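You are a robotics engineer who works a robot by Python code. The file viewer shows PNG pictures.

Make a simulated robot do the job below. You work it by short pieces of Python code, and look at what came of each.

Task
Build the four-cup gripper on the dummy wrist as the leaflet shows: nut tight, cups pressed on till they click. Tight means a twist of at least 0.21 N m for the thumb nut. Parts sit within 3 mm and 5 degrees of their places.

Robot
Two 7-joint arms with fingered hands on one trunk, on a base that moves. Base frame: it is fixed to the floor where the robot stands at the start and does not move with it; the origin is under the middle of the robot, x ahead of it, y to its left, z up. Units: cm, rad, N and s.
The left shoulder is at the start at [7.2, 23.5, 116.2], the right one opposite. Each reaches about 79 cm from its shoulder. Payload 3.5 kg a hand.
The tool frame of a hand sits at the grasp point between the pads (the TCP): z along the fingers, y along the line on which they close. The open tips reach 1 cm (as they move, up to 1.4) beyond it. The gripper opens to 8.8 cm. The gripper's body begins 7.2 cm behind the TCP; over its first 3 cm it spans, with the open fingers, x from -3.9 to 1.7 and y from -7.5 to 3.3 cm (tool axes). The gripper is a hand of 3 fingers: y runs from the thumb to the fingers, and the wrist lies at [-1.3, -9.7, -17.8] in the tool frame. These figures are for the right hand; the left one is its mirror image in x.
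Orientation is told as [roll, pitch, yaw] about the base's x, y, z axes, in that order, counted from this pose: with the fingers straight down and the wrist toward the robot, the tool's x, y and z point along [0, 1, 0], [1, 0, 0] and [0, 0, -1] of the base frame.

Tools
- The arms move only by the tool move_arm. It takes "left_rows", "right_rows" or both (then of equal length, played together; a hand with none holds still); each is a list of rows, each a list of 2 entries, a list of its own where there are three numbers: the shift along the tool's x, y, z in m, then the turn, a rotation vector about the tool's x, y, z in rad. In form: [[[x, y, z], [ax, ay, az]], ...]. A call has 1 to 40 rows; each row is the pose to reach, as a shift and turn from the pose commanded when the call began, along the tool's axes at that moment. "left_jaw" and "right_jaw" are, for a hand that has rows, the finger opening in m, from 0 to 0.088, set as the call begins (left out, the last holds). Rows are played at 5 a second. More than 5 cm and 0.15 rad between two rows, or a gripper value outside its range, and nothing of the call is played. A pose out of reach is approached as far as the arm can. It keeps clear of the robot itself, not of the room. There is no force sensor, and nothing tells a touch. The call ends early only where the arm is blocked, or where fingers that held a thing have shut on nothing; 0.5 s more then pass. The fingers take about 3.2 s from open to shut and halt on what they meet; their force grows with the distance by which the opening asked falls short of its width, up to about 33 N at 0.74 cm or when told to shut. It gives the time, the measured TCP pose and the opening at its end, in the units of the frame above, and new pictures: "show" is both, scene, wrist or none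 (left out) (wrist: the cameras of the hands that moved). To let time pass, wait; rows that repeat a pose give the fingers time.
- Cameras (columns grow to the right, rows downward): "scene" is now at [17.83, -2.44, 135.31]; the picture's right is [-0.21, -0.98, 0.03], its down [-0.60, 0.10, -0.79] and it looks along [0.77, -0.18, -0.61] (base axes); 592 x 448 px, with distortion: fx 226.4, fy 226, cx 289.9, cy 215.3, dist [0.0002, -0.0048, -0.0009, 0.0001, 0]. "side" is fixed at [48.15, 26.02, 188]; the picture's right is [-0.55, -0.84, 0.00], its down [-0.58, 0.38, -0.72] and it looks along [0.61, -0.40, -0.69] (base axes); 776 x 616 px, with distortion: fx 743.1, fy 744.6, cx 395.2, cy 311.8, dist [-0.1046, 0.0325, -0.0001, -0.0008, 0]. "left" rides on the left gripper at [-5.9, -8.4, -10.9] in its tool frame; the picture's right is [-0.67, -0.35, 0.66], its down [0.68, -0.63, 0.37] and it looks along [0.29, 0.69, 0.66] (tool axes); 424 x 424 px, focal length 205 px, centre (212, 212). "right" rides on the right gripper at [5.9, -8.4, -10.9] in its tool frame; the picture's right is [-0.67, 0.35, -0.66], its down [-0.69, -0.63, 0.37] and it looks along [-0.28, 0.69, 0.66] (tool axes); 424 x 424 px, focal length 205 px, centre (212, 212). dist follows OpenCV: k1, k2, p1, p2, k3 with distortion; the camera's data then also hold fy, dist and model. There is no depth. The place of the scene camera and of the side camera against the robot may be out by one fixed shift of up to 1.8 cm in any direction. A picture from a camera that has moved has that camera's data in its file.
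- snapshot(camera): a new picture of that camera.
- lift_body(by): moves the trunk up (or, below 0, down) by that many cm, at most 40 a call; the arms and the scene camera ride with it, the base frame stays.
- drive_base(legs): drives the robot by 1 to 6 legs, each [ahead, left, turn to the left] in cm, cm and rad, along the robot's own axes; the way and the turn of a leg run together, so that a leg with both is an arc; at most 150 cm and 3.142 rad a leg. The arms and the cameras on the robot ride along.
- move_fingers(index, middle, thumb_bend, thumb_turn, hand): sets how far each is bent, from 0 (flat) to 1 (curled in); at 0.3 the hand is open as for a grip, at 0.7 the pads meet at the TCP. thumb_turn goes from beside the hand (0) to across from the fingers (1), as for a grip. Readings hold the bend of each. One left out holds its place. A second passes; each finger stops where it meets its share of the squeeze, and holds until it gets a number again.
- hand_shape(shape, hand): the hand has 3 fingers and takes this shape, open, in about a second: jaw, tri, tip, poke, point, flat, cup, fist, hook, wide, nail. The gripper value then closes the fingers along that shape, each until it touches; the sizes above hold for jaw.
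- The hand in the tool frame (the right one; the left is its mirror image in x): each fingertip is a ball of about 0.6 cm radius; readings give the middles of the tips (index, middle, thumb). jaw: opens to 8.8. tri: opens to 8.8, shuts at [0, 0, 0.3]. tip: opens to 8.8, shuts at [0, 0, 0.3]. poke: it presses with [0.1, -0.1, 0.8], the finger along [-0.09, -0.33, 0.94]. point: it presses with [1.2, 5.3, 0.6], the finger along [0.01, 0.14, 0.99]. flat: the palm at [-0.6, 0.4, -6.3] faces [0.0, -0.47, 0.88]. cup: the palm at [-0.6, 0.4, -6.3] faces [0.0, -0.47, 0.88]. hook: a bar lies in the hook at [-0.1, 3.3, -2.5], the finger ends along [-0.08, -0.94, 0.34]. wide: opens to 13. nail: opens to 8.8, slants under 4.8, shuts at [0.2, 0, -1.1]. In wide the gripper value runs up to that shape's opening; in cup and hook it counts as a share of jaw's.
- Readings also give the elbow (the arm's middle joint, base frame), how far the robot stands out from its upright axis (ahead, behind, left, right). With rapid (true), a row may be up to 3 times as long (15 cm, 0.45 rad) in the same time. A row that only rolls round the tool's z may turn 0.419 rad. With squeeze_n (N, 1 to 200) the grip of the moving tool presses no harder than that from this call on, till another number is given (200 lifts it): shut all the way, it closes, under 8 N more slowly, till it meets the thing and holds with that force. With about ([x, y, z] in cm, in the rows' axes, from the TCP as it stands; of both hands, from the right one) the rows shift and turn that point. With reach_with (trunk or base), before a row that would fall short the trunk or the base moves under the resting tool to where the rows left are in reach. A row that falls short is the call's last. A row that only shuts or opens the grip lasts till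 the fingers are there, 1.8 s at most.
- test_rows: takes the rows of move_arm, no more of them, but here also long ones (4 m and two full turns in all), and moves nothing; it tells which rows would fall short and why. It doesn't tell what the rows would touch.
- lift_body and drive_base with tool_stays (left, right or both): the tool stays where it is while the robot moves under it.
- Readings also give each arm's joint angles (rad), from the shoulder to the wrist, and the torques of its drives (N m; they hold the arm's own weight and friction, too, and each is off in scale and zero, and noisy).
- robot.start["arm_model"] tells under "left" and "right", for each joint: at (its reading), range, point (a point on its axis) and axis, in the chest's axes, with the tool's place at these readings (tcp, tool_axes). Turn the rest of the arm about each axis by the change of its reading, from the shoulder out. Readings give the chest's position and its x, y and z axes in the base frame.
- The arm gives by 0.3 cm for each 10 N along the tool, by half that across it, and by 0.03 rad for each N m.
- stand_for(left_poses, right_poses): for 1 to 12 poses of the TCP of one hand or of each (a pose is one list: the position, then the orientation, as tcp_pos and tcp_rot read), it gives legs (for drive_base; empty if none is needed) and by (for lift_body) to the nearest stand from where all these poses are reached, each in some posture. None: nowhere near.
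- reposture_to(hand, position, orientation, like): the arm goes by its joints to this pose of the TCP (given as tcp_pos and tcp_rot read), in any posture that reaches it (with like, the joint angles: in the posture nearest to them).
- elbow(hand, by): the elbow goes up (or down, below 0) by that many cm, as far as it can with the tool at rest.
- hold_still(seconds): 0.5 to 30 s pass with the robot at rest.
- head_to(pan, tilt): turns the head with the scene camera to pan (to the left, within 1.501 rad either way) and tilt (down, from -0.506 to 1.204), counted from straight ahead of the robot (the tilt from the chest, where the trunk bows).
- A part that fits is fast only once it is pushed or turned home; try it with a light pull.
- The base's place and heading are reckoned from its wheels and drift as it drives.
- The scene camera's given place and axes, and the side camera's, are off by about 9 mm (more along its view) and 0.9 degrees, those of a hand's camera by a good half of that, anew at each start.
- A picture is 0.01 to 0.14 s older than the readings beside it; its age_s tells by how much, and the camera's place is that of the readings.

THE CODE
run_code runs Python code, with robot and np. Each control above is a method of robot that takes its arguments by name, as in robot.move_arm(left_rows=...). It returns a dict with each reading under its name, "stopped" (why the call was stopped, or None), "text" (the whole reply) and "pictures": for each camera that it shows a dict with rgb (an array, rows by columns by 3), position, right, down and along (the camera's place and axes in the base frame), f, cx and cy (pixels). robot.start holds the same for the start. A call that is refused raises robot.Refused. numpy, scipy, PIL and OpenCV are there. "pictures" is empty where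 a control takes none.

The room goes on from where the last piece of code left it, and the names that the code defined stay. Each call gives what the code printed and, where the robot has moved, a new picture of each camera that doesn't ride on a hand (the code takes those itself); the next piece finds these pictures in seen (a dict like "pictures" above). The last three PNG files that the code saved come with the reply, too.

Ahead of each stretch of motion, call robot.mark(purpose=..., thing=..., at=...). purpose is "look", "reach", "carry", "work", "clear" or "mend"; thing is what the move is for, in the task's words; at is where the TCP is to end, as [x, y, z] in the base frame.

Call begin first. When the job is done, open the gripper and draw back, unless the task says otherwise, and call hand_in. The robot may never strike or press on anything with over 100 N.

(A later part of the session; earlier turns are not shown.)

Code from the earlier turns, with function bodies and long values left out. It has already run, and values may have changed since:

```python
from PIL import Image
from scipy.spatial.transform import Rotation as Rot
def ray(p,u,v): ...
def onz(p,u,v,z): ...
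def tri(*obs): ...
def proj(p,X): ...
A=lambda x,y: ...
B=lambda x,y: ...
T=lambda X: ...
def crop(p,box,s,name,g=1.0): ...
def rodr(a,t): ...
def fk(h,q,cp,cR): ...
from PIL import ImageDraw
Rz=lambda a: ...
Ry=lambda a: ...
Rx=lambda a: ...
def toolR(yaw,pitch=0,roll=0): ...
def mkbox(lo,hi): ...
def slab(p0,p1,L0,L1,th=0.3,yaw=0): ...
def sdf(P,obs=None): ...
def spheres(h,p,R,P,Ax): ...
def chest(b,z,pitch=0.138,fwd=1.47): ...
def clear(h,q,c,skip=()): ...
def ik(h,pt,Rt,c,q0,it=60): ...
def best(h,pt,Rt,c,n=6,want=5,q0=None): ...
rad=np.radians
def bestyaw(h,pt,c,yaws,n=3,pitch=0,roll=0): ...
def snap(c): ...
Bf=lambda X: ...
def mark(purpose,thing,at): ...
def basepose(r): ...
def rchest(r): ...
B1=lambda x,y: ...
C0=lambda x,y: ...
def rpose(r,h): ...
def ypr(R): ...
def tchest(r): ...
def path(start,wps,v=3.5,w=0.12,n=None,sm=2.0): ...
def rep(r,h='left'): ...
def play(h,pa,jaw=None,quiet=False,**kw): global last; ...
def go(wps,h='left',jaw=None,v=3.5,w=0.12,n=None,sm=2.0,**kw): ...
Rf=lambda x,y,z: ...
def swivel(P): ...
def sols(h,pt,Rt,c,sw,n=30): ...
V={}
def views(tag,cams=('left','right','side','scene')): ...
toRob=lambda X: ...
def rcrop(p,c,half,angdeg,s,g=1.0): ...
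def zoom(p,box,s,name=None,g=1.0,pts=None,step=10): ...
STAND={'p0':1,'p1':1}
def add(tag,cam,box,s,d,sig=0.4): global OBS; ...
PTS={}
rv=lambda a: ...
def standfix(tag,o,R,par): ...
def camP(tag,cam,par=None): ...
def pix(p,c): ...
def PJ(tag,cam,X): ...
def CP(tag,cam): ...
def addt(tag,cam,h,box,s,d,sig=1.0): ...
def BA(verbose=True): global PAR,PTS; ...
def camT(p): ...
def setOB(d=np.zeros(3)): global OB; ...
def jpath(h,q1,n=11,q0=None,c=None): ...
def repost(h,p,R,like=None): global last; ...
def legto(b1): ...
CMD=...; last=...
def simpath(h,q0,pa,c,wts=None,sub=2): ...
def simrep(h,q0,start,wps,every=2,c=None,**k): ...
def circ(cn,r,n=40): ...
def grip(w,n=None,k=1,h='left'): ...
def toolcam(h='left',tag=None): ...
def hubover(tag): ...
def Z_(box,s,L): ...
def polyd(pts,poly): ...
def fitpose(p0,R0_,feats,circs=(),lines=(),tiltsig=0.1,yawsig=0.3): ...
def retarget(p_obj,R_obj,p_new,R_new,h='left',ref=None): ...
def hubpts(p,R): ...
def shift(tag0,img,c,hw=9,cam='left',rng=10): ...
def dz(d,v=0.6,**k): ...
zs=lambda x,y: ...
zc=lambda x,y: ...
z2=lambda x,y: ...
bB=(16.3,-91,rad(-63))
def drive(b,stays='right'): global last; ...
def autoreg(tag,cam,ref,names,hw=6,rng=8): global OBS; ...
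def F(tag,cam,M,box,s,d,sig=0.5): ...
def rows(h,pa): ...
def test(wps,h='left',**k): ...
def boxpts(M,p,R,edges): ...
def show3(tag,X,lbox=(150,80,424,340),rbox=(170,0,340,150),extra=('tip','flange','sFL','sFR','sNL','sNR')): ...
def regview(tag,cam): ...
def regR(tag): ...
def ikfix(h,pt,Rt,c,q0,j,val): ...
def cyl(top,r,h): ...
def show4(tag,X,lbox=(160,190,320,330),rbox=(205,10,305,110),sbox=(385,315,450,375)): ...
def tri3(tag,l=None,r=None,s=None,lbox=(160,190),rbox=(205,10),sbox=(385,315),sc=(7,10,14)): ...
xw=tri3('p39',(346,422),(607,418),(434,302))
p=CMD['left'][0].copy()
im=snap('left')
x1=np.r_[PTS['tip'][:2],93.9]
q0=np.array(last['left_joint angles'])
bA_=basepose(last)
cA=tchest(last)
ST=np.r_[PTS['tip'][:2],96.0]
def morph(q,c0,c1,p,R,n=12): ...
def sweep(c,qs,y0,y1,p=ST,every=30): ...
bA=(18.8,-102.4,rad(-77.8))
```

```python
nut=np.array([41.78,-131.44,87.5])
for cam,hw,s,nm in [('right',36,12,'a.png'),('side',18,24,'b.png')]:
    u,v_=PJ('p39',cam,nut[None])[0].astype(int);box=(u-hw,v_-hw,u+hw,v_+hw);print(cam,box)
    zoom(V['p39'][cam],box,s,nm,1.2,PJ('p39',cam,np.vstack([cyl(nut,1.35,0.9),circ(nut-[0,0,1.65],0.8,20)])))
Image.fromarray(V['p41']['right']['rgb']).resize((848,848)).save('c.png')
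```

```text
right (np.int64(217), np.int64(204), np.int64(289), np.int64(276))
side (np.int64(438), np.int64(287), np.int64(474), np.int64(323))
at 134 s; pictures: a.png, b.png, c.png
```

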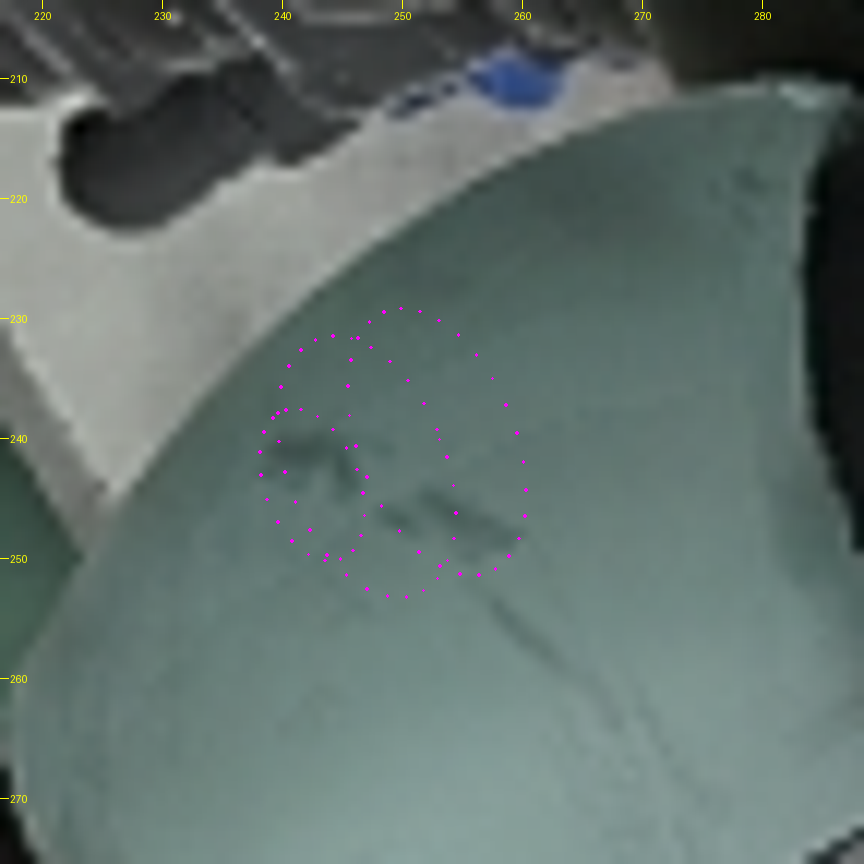

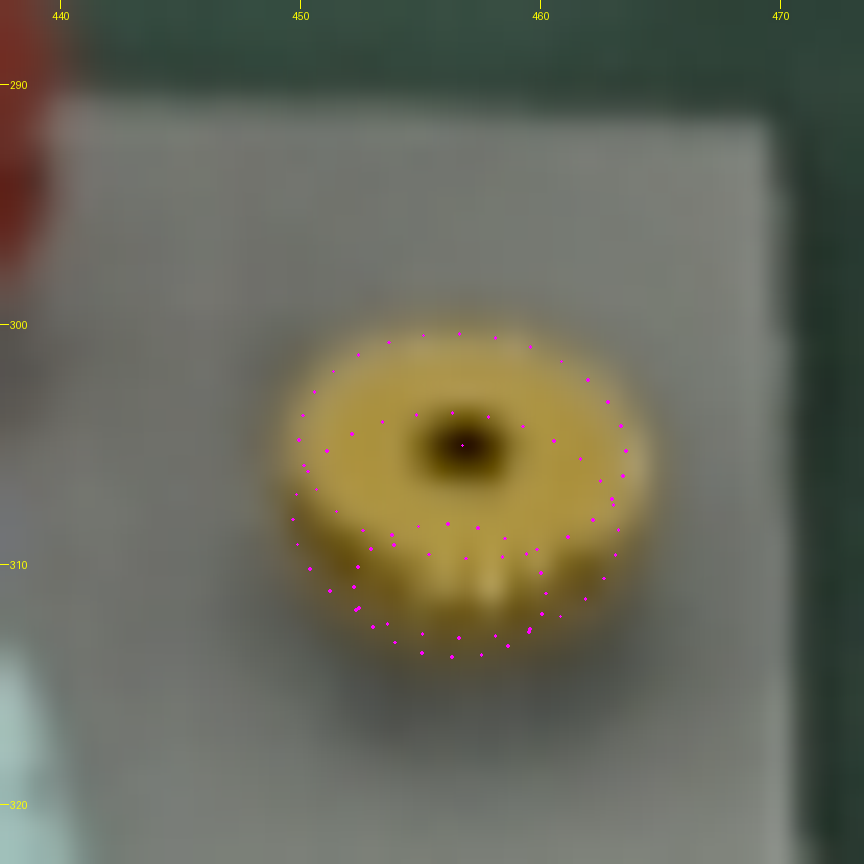

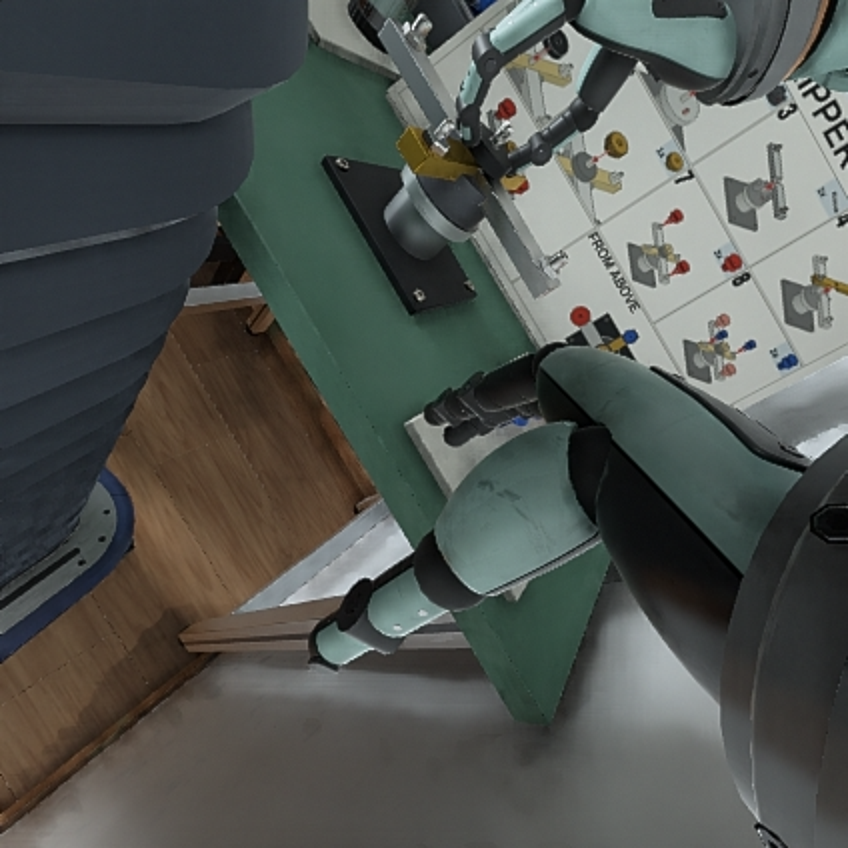

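```python
def gallery(X,size=3.0,n=12,name='a.png',g=1.2):
    L_=[]
    for t in V:
        for c in ('left','right'):
            if c in V[t] and t in STAND:
                o,R=camP(t,c);d=(X-o)@R
                if d[2]>3:
                    u,v_=PJ(t,c,X[None])[0]
                    if 10<u<414 and 10<v_<414: L_.append((d[2],t,c,u,v_))
    L_.sort();W=Image.new('RGB',(4*300,300*((n+3)//4)))
    for i,(d,t,c,u,v_) in enumerate(L_[:n]):
        hw=int(size*205/d);im=Image.fromarray(V[t][c]['rgb']).crop((int(u)-hw,int(v_)-hw,int(u)+hw,int(v_)+hw)).resize((300,300),Image.BICUBIC)
        ImageDraw.Draw(im).text((4,4),f'{t} {c} {d:.0f}',fill='yellow');W.paste(im,(300*(i%4),300*(i//4)))
    W.save(name)
gallery(nut-[0,0,0.6],n=16)
gallery(np.array([46.98,-128.48,87.3]),n=16,name='b.png')
```

```text
at 134 s; pictures: a.png, b.png
```

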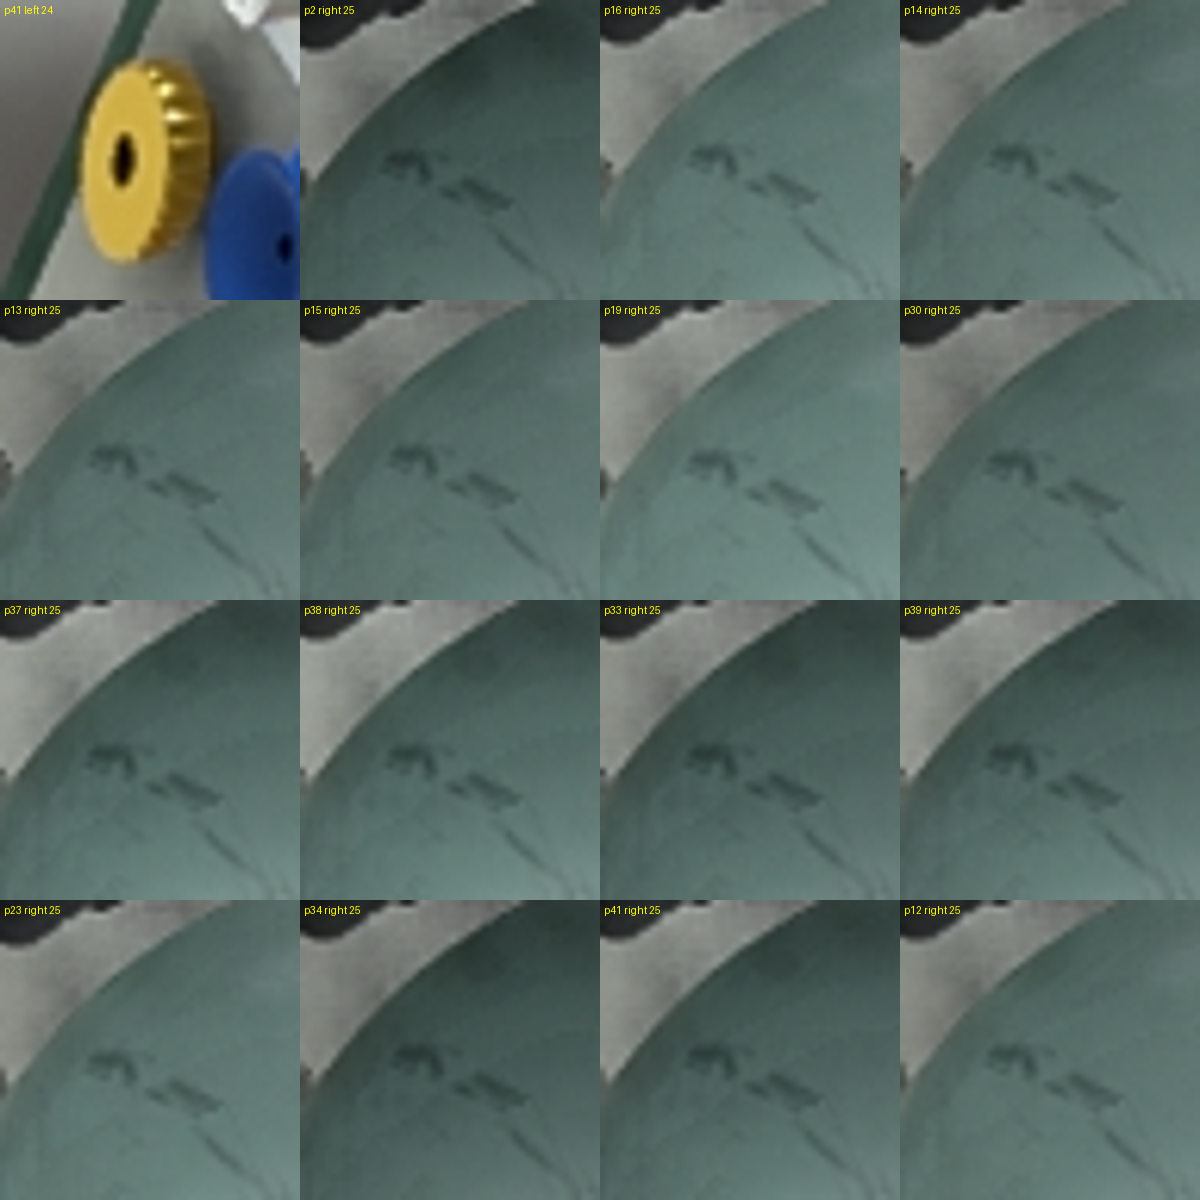

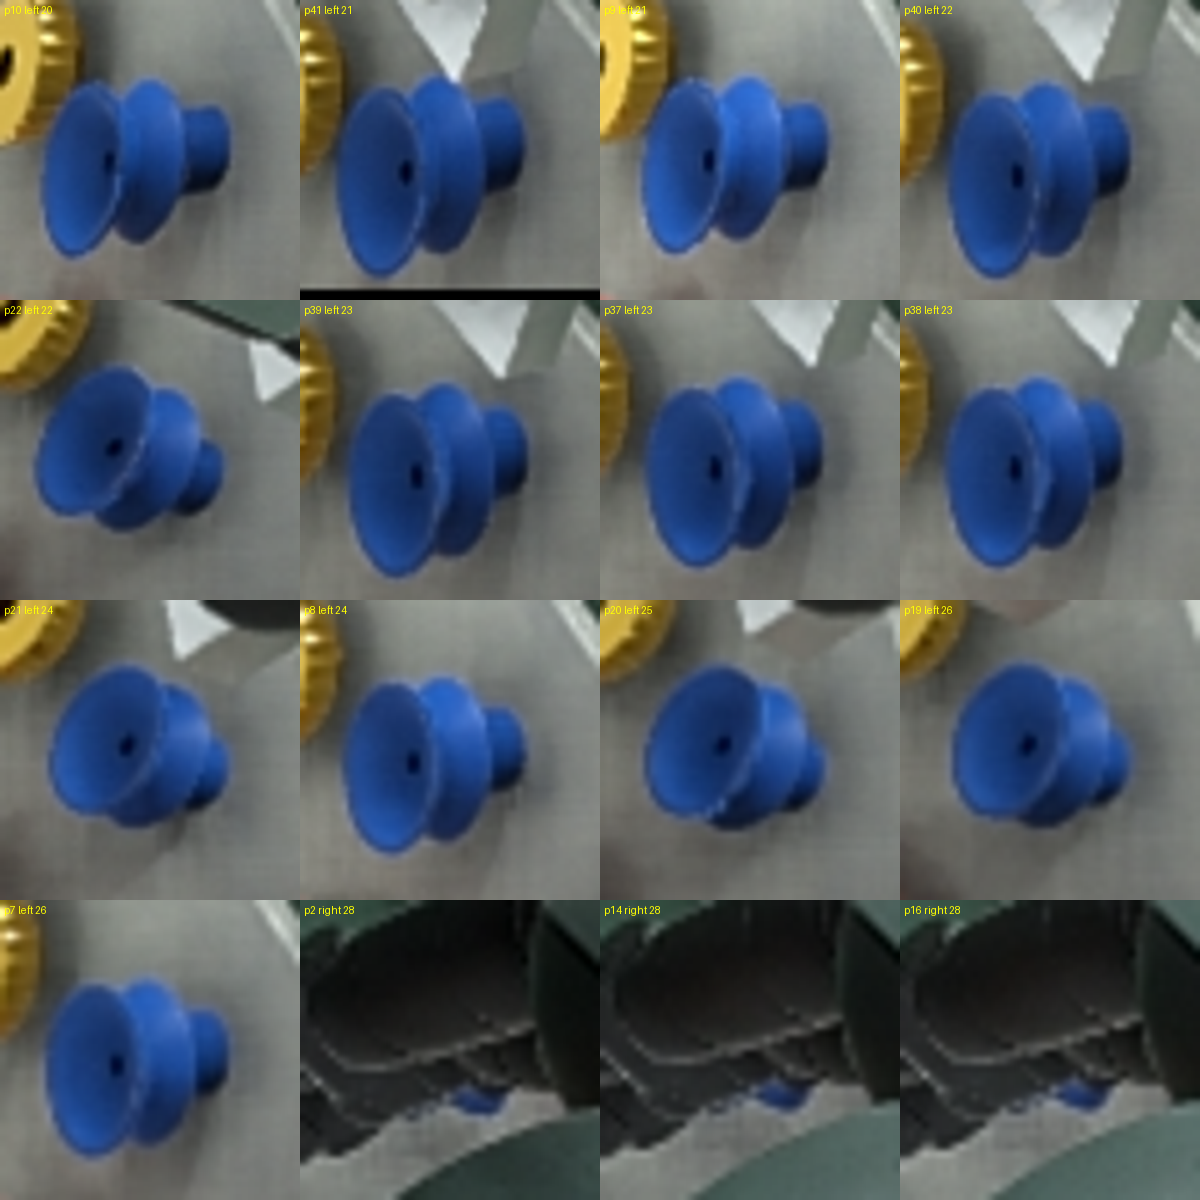

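```python
def zat(tag,cam,X,size,name,pts=None,g=1.2,px=900):
    o,R=camP(tag,cam);d=((X-o)@R)[2];f=V[tag][cam]['f'];hw=int(size*f/d);u,v_=[int(a) for a in PJ(tag,cam,np.array(X)[None])[0]]
    s=max(1,px//(2*hw));box=(u-hw,v_-hw,u+hw,v_+hw);print(name,tag,cam,box[:2],s)
    zoom(V[tag][cam],box,s,name,g,None if pts is None else PJ(tag,cam,pts));ZB[name]=(tag,cam,box[:2],s)
ZB={}
def triz(**k):
    ob=[(CP(*ZB[n+'.png'][:2]),*Z_(*ZB[n+'.png'][2:],[p])[0]) for n,p in k.items()]
    x,e=tri(*ob);print(x,e);return x
def nutm(t): return np.vstack([cyl(t,1.45,0.9),circ(np.array(t)-[0,0,1.65],0.8,20)])
zat('p41','left',nut-[0,0,0.6],3,'a.png',nutm(nut))
zat('p9','left',nut-[0,0,0.6],3,'b.png',nutm(nut))
zat('p41','right',tri((CP('p41','right'),308,72),(CP('p41','right'),308,72.01))[0] if False else CP('p41','right')['position']+ray(CP('p41','right'),304,77)[1]*45,5,'c.png')
```

```text
a.png p41 left (122, 360) 18
b.png p9 left (109, 330) 18
c.png p41 right (275, 48) 15
at 134 s; pictures: a.png, b.png, c.png
```

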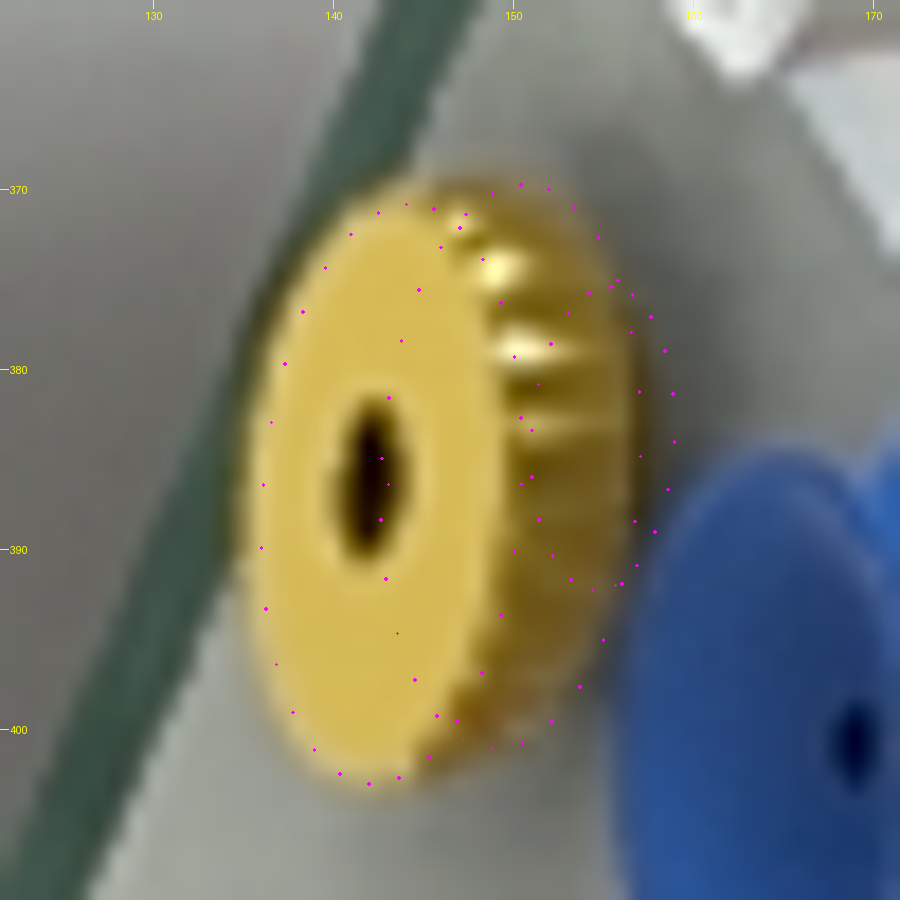

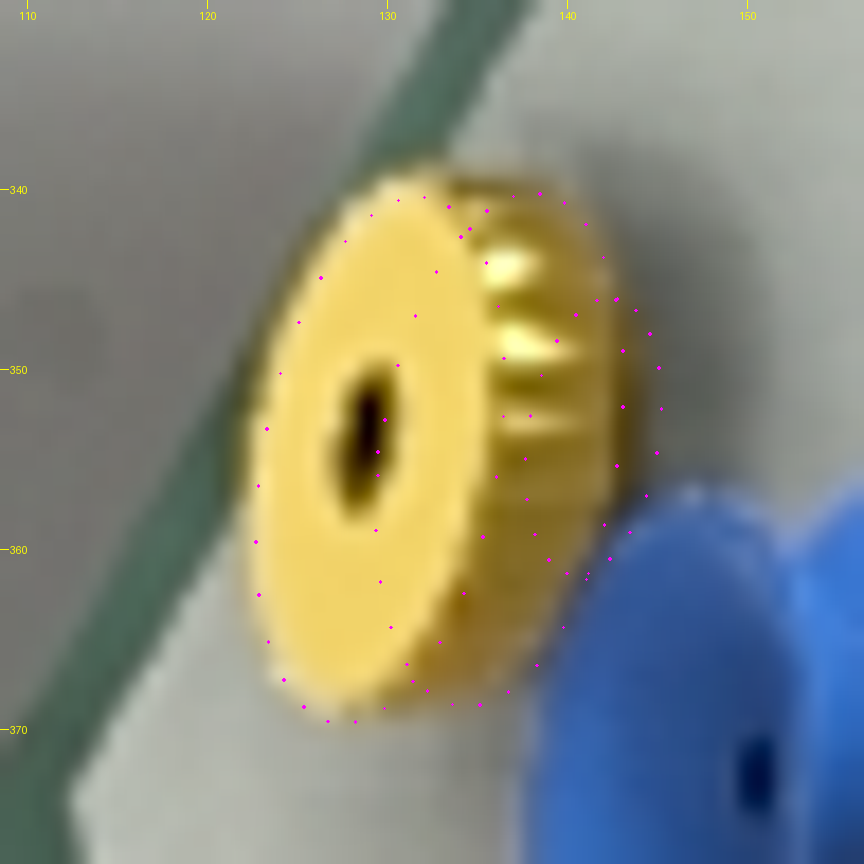

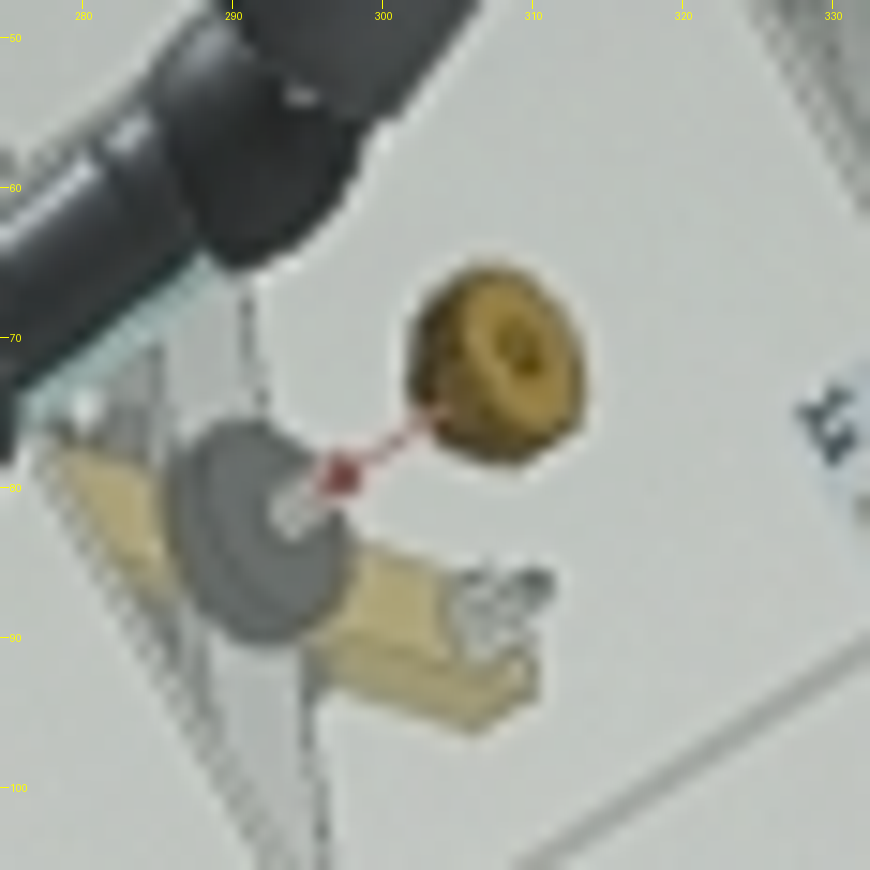

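```python
mark('clear','washer',CMD['left'][0]+[0,0,10])
grip(4.8)
last=robot.lift_body(by=10,tool_stays='right');print(last['text'][:300])
for h in ['left','right']: CMD[h]=rpose(last,h);rep(last,h)
print(tchest(last),last['trunk travel left (down, up)'])
views('p42');STAND['p42']=4;regR('p42')
x1=np.r_[PTS['tip'][:2],93.9];M=np.vstack([cyl(x1,1.7,1.0),circ(PTS['tip'],0.4,12)])
for c,n in zip(('left','right','side'),'abc'): zat('p42',c,x1,7,n+'.png',M)
```

```text
left t 135.5 stop None pos [  49.95 -113.4    93.89] ypr [148.18   0.17   0.06] err [-0.02 -0.37  0.3 ] open 4.69 bend [0.48, 0.49, 0.49, 1.0]
   q [ 1.17  1.58 -1.91  2.33 -1.46  0.95  1.1 ] elbow [  72.73 -105.16  131.54] chestz 127.42 clear (6.9, 'leaf', 0) tq [5.87, 5.03, 3.0, 1.98, 0.28, 0.17, 0.08]
tips [[-0.47, 2.96, 0.24], [0.89, 2.98, 0.33], [0.11, -3.07, 0.17]]
clock: 138.6
left_tcp_pos: [120.89, -27.02, 102.55]
left_tcp_rot: [0.001, 0.003, -2.761]
left_opening: 4.72
left_shape: jaw
left_bend: [0.48, 0.49, 0.49, 1.0]
left_fingertips: [[-0.47, 2.96, 0.24], [0.89, 2.98, 0.33], [0.11, -3.07, 0.17]]
left_joint angles: [0.794, 1.567, -1.477, 2.297, -1.559, 1.11
left t 138.6 stop the arm was blocked (the scanner: something stands in the trunk's way); the commanded pose is now the measured one pos [  49.93 -113.36  102.55] ypr [148.18   0.17   0.06] err [0. 0. 0.] open 4.72 bend [0.48, 0.49, 0.49, 1.0]
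   q [ 0.79  1.57 -1.48  2.3  -1.56  1.11  1.1 ] elbow [  72.67 -101.97  137.26] chestz 136.14 clear (11.3, 'leaf', 0) tq [6.12, 7.48, 3.33, 2.25, 0.38, 0.23, 0.09]
clock: 138.6
left_tcp_pos: [120.89, -27.02, 102.55]
left_tcp_rot: [0.001, 0.003, -2.761]
left_opening: 4.72
left_shape: jaw
left_bend: [0.48, 0.49, 0.49, 1.0]
left_fingertips: [[-0.47, 2.96, 0.24], [0.89, 2.98, 0.33], [0.11, -3.07, 0.17]]
left_joint angles: [0.794, 1.567, -1.477, 2.297, -1.559, 1.114, 1.098]
left_joint torques: [6.12, 7.48, 3.33, 2.25, 0.38, 0.23, 0.09]
left_elbow: [125.2, -1.96, 
right t 138.6 stop the arm was blocked (the scanner: something stands in the trunk's way); the commanded pose is now the measured one pos [  32.01 -127.87   90.05] ypr [19.71 -0.34  0.06] err [0. 0. 0.] open 8.79 bend [0.3, 0.3, 0.3, 0.97]
   q [ 0.53  0.27 -1.12  1.57  1.26 -1.15 -0.31] elbow [  -5.06 -126.17  111.14] chestz 136.14 clear (7.5, 'wall', 18) tq [13.12, -0.59, 1.41, 6.58, 0.32, 0.16, 0.09]
clock: 138.6
left_tcp_pos: [120.89, -27.02, 102.55]
left_tcp_rot: [0.001, 0.003, -2.761]
left_opening: 4.72
left_shape: jaw
left_bend: [0.48, 0.49, 0.49, 1.0]
left_fingertips: [[-0.47, 2.96, 0.24], [0.89, 2.98, 0.33], [0.11, -3.07, 0.17]]
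left_joint angles: [0.794, 1.567, -1.477, 2.297, -1.559, 1.114, 1.098]
left_joint torques: [6.12, 7.48, 3.33, 2.25, 0.38, 0.23, 0.09]
left_elbow: [125.2, -1.96, 
(array([ 18.36, -99.6 , 136.14]), array([[ 0.21,  0.98,  0.  ],
       [-0.98,  0.21, -0.  ],
       [-0.  , -0.  ,  1.  ]])) [-43.8, 1.7]
lBL [-0.75  0.25] 0.99; sNL [-1.  0.] 0.97; sNR [-1.  0.] 0.89; sFR [-0.5  0. ] 0.81; picL [-1.    0.25] 0.99; 
reg p42 right 0.6 [-0.67  0.16 -0.65  0.07 -0.33 -0.04]
a.png p42 left (197, 204) 6
b.png p42 right (189, 15) 8
c.png p42 side (375, 307) 11
at 139 s; pictures: scene, side, a.png, b.png, c.png
```

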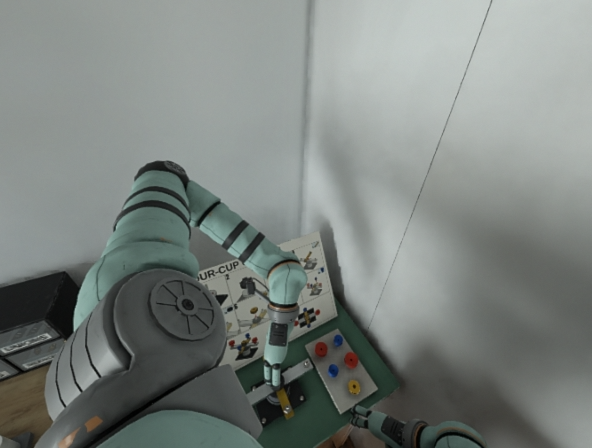

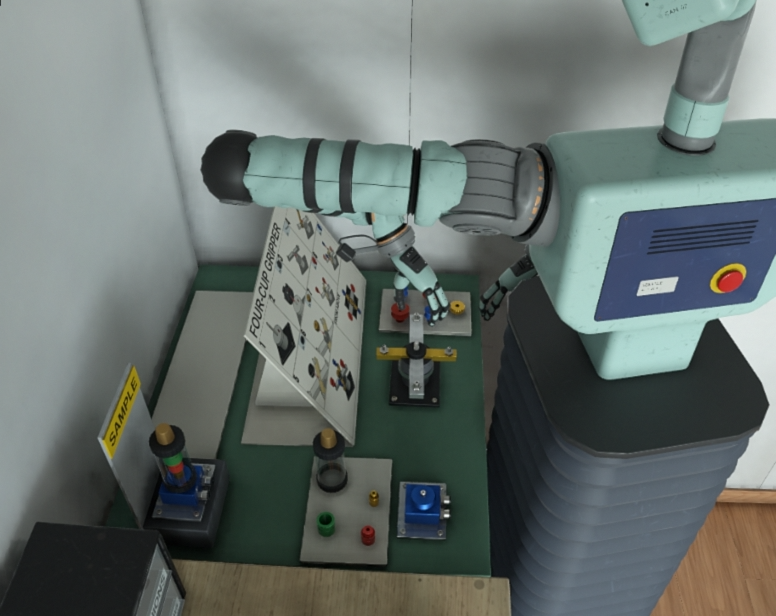

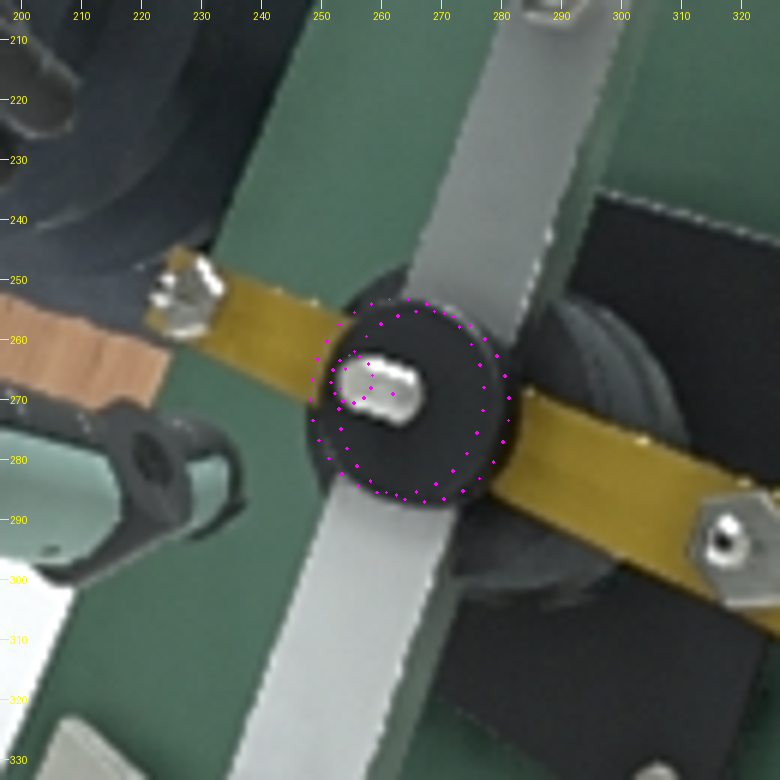

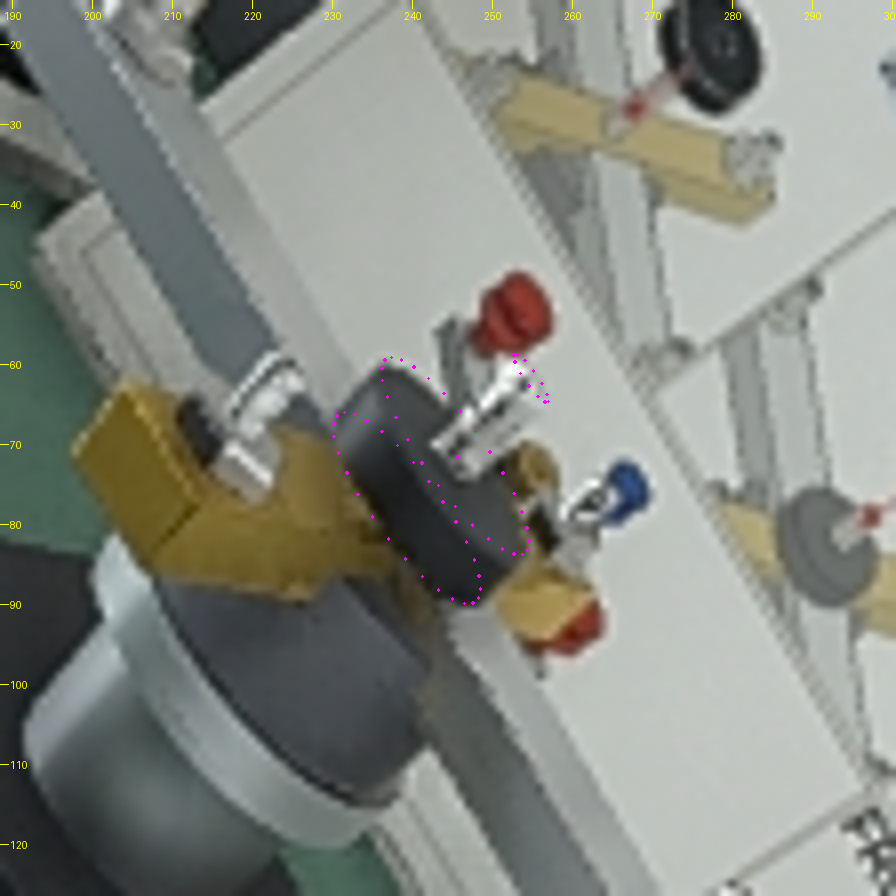

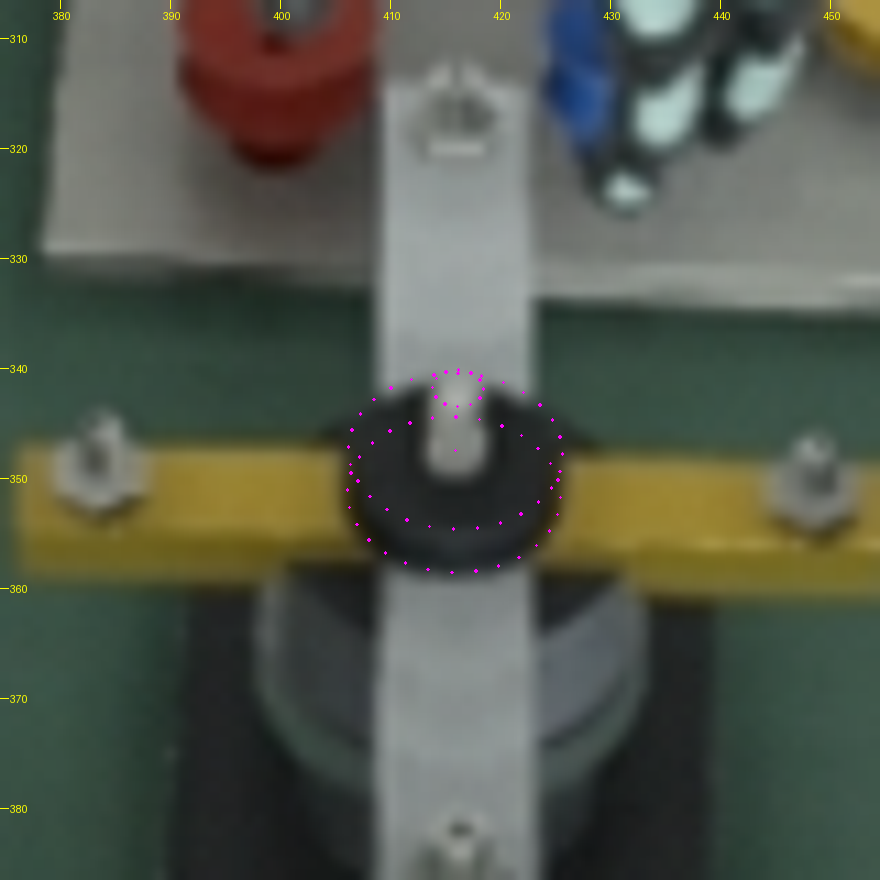

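```python
q0=np.array(last['left_joint angles']);cA=tchest(last);print(basepose(last))
nut=np.array([41.75,-131.47,87.55])
def tcp_for(c,R,off=(0.1,0,0)): return np.array(c)-R@np.array(off)
for yw in (-120,-135):
    Rn=toolR(rad(yw));pn=tcp_for(np.r_[nut[:2],87.35],Rn)
    q,e=simrep('left',q0,CMD['left'],[(pn+[1,3,11],toolR(rad(yw-15))),(pn+[0,0,3],Rn),(pn,Rn)],every=4)
    q,e=simrep('left',q,e,[(pn+[0,0,10],Rn),(ST+[0,0,5],toolR(rad(-85))),(ST,None)],every=4)
    q1=sweep(cA,q,-85,-355);q1=sweep(cA,q1,-355,-55)
```

```text
(np.float64(18.794362161896682), np.float64(-102.42923630940273), np.float64(-1.357987649123776))
0 [  49.69 -113.87  102.41] 151 [ 0.79  1.55 -1.47  2.27 -1.54  1.09  1.13] [  72.89 -102.07  136.93] (11.3, 'leaf', 0)
4 [  47.36 -118.69  101.06] 175 [ 0.74  1.48 -1.41  2.23 -1.51  0.81  1.6 ] [  72.75 -102.95  134.95] (13.3, 'leaf', 13)
8 [  44.91 -123.76   99.65] -159 [ 0.7   1.38 -1.38  2.21 -1.88  0.56  2.43] [  72.25 -104.44  132.21] (12.5, 'leaf', 21)
12 [  42.57 -128.78   97.05] -133 [ 0.49  1.16 -1.14  2.16 -2.6   0.75  3.22] [  70.15 -104.59  124.87] (8.5, 'leaf', 19)
16 [  41.66 -131.42   87.35] -120 [ 0.33  0.87 -1.09  1.84 -2.9   0.73  3.41] [  65.11 -103.99  116.64] (5.4, 'leaf', 19)
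min clear (5.2, 'leaf', 19) limit margins [ 1.48  1.01  1.1   0.24 -0.04  1.77 -0.41] max step [0.06 0.1  0.07 0.1  0.19 0.08 0.25] end [ 0.33  0.87 -1.09  1.84 -2.9   0.73  3.41]
0 [  41.66 -131.42   88.7 ] -120 [ 0.34  0.89 -1.08  1.89 -2.9   0.76  3.41] [  65.63 -104.05  117.26] (5.3, 'leaf', 19)
4 [  43.33 -127.69   98.09] -113 [ 0.28  1.12 -0.96  2.29 -3.02  1.04  3.57] [  69.38 -100.81  122.14] (6.3, 'leaf', 19)
8 [  48.67 -115.72  100.43] -89 [-0.3   1.37 -0.73  2.6  -3.52  1.14  4.05] [ 70.36 -88.76 128.49] (11.8, 'leaf', 21)
11 [  49.68 -113.45   96.  ] -85 [-0.42  1.29 -0.75  2.48 -3.67  1.06  4.15] [ 68.74 -86.01 126.66] (11.5, 'leaf', 21)
min clear (5.2, 'leaf', 19) limit margins [ 0.73  1.19  1.49 -0.09 -0.81  1.72 -1.15] max step [0.16 0.07 0.06 0.11 0.13 0.08 0.14] end [-0.42  1.29 -0.75  2.48 -3.67  1.06  4.15]
-85 [-0.42  1.29 -0.75  2.48 -3.67  1.06  4.15] [ 68.74 -86.01 126.66] (11.5, 'leaf', 21)
-115 [-0.22  1.51 -0.9   2.4  -3.37  0.54  3.99] [ 71.55 -90.35 131.91] (10.8, 'leaf', 12)
-145 [ 0.53  1.61 -1.64  2.3  -2.81  0.15  3.43] [ 72.97 -97.88 135.92] (10.3, 'leaf', 14)
-175 [ 1.4   1.32 -2.57  2.18 -2.71 -0.17  3.33] [  70.76 -110.81  140.02] (9.5, 'leaf', 18)
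-205 [ 1.6   0.98 -2.78  2.1  -2.84 -0.35  3.35] [  65.09 -119.92  141.59] (8.1, 'leaf', 0)
-235 [ 1.69  0.68 -2.86  2.07 -3.   -0.42  3.3 ] [  57.78 -125.93  142.04] (8.6, 'leaf', 0)
-265 [ 1.77  0.37 -2.91  2.09 -3.18 -0.38  3.21] [  49.11 -129.43  141.84] (9.7, 'wall', 19)
-295 [ 1.84  0.03 -2.95  2.15 -3.37 -0.23  3.11] [  38.82 -130.09  140.69] (9.0, 'wall', 19)
-325 [ 1.91 -0.41 -3.01  2.24 -3.53  0.05  2.99] [  27.05 -126.2   137.51] (12.0, 'leaf', 7)
-355 [ 1.96 -0.93 -3.08  2.34 -3.57  0.41  2.81] [  17.44 -115.75  131.47] (11.5, 'leaf', 7)
-355 [ 1.96 -0.93 -3.08  2.34 -3.57  0.41  2.81] [  17.44 -115.75  131.47] (11.5, 'leaf', 7)
-325 [ 1.91 -0.41 -3.01  2.24 -3.54  0.05  3.  ] [  27.04 -126.19  137.51] (12.0, 'leaf', 7)
-295 [ 1.84  0.03 -2.95  2.15 -3.38 -0.23  3.12] [  38.85 -130.09  140.69] (9.0, 'wall', 19)
-265 [ 1.77  0.37 -2.91  2.09 -3.18 -0.38  3.22] [  49.17 -129.41  141.85] (9.7, 'wall', 19)
-235 [ 1.69  0.68 -2.86  2.07 -3.   -0.42  3.3 ] [  57.83 -125.9   142.04] (8.6, 'leaf', 0)
-205 [ 1.6   0.98 -2.78  2.1  -2.85 -0.35  3.35] [  65.12 -119.88  141.58] (8.1, 'leaf', 0)
-175 [ 1.4   1.32 -2.57  2.18 -2.71 -0.17  3.33] [  70.77 -110.79  140.02] (9.5, 'leaf', 18)
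-145 [ 0.52  1.61 -1.63  2.3  -2.79  0.15  3.41] [ 72.97 -97.81 135.88] (10.3, 'leaf', 14)
-115 [-0.24  1.5  -0.87  2.4  -3.35  0.54  3.96] [ 71.44 -90.03 131.75] (10.7, 'leaf', 12)
-85 [-0.45  1.27 -0.71  2.47 -3.65  1.05  4.12] [ 68.37 -85.44 126.38] (11.7, 'leaf', 21)
-55 [-0.48  0.97 -0.68  2.5  -3.95  1.6   4.1 ] [ 63.   -82.98 119.46] (12.4, 'leaf', 7)
0 [  49.61 -114.03  102.36] 151 [ 0.79  1.55 -1.47  2.27 -1.54  1.09  1.13] [  72.88 -102.2   136.82] (11.3, 'leaf', 0)
4 [  46.57 -120.33  100.6 ] 177 [ 0.75  1.43 -1.4   2.19 -1.53  0.8   1.67] [  72.49 -104.22  133.85] (13.1, 'leaf', 12)
8 [  43.37 -126.96   98.7 ] -156 [ 0.72  1.27 -1.35  2.13 -1.98  0.6   2.55] [  71.3  -106.83  129.94] (11.5, 'leaf', 21)
12 [  41.71 -131.32   88.72] -135 [ 0.47  0.95 -1.21  1.83 -2.53  0.6   3.08] [  66.81 -106.69  119.76] (5.9, 'leaf', 19)
13 [  41.68 -131.4    87.35] -135 [ 0.47  0.92 -1.22  1.78 -2.52  0.56  3.06] [  66.29 -106.83  119.09] (5.9, 'leaf', 19)
min clear (5.9, 'leaf', 19) limit margins [ 1.62  1.02  1.1   0.24  0.33  1.77 -0.07] max step [0.08 0.1  0.05 0.1  0.19 0.08 0.25] end [ 0.47  0.92 -1.22  1.78 -2.52  0.56  3.06]
0 [  41.68 -131.4    88.65] -135 [ 0.47  0.95 -1.21  1.82 -2.53  0.6   3.08] [  66.76 -106.76  119.72] (5.9, 'leaf', 19)
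4 [  42.85 -128.77   97.86] -128 [ 0.42  1.15 -1.06  2.2  -2.7   0.83  3.31] [  70.08 -103.43  124.21] (7.9, 'leaf', 19)
8 [  46.95 -119.59   99.75] -102 [-0.09  1.32 -0.8   2.51 -3.26  1.03  3.82] [ 70.71 -92.36 126.54] (10.1, 'leaf', 20)
12 [  49.67 -113.47   97.27] -85 [-0.45  1.3  -0.7   2.52 -3.64  1.07  4.12] [ 68.79 -85.64 127.29] (12.0, 'leaf', 21)
13 [  49.68 -113.45   96.  ] -85 [-0.45  1.27 -0.71  2.47 -3.65  1.05  4.12] [ 68.36 -85.41 126.37] (11.7, 'leaf', 21)
min clear (5.9, 'leaf', 19) limit margins [ 0.7   1.19  1.36 -0.09 -0.79  1.74 -1.12] max step [0.14 0.06 0.07 0.1  0.16 0.07 0.16] end [-0.45  1.27 -0.71  2.47 -3.65  1.05  4.12]
-85 [-0.45  1.27 -0.71  2.47 -3.65  1.05  4.12] [ 68.36 -85.41 126.37] (11.7, 'leaf', 21)
-115 [-0.25  1.5  -0.87  2.4  -3.35  0.54  3.96] [ 71.43 -90.01 131.74] (10.7, 'leaf', 12)
-145 [ 0.51  1.61 -1.62  2.3  -2.77  0.15  3.39] [ 72.97 -97.76 135.85] (10.3, 'leaf', 14)
-175 [ 1.41  1.32 -2.58  2.18 -2.66 -0.17  3.29] [  70.69 -110.98  140.07] (9.5, 'leaf', 18)
-205 [ 1.6   0.97 -2.79  2.1  -2.79 -0.36  3.31] [  64.87 -120.16  141.63] (8.1, 'leaf', 0)
-235 [ 1.7   0.66 -2.87  2.07 -2.95 -0.42  3.26] [  57.47 -126.11  142.05] (8.6, 'leaf', 0)
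-265 [ 1.77  0.36 -2.92  2.09 -3.13 -0.38  3.17] [  48.78 -129.5   141.82] (9.6, 'wall', 19)
-295 [ 1.84  0.02 -2.96  2.15 -3.33 -0.23  3.07] [  38.59 -130.06  140.65] (9.0, 'wall', 19)
-325 [ 1.91 -0.4  -3.01  2.24 -3.49  0.05  2.95] [  27.09 -126.22  137.53] (12.0, 'leaf', 7)
-355 [ 1.96 -0.92 -3.08  2.34 -3.53  0.41  2.77] [  17.62 -116.12  131.64] (11.5, 'leaf', 7)
-355 [ 1.96 -0.92 -3.08  2.34 -3.53  0.41  2.77] [  17.62 -116.12  131.64] (11.5, 'leaf', 7)
-325 [ 1.91 -0.4  -3.01  2.24 -3.49  0.05  2.95] [  27.09 -126.22  137.52] (12.0, 'leaf', 7)
-295 [ 1.84  0.02 -2.96  2.15 -3.33 -0.23  3.07] [  38.62 -130.07  140.65] (9.0, 'wall', 19)
-265 [ 1.77  0.36 -2.91  2.09 -3.14 -0.38  3.18] [  48.83 -129.49  141.82] (9.6, 'wall', 19)
-235 [ 1.7   0.66 -2.87  2.07 -2.96 -0.42  3.27] [  57.52 -126.08  142.05] (8.6, 'leaf', 0)
-205 [ 1.6   0.97 -2.79  2.1  -2.8  -0.36  3.31] [  64.91 -120.12  141.63] (8.1, 'leaf', 0)
-175 [ 1.4   1.32 -2.58  2.18 -2.67 -0.17  3.29] [  70.7  -110.95  140.07] (9.5, 'leaf', 18)
-145 [ 0.5   1.61 -1.61  2.3  -2.75  0.15  3.37] [ 72.96 -97.68 135.82] (10.3, 'leaf', 14)
-115 [-0.27  1.49 -0.84  2.4  -3.32  0.54  3.93] [ 71.31 -89.69 131.57] (10.7, 'leaf', 12)
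-85 [-0.48  1.25 -0.68  2.47 -3.63  1.04  4.09] [ 67.97 -84.84 126.08] (12.0, 'leaf', 21)
-55 [-0.51  0.94 -0.65  2.5  -3.94  1.59  4.07] [ 62.28 -82.34 119.16] (12.3, 'cab', 19)
at 139 s; pictures: none, as the robot has not moved
```

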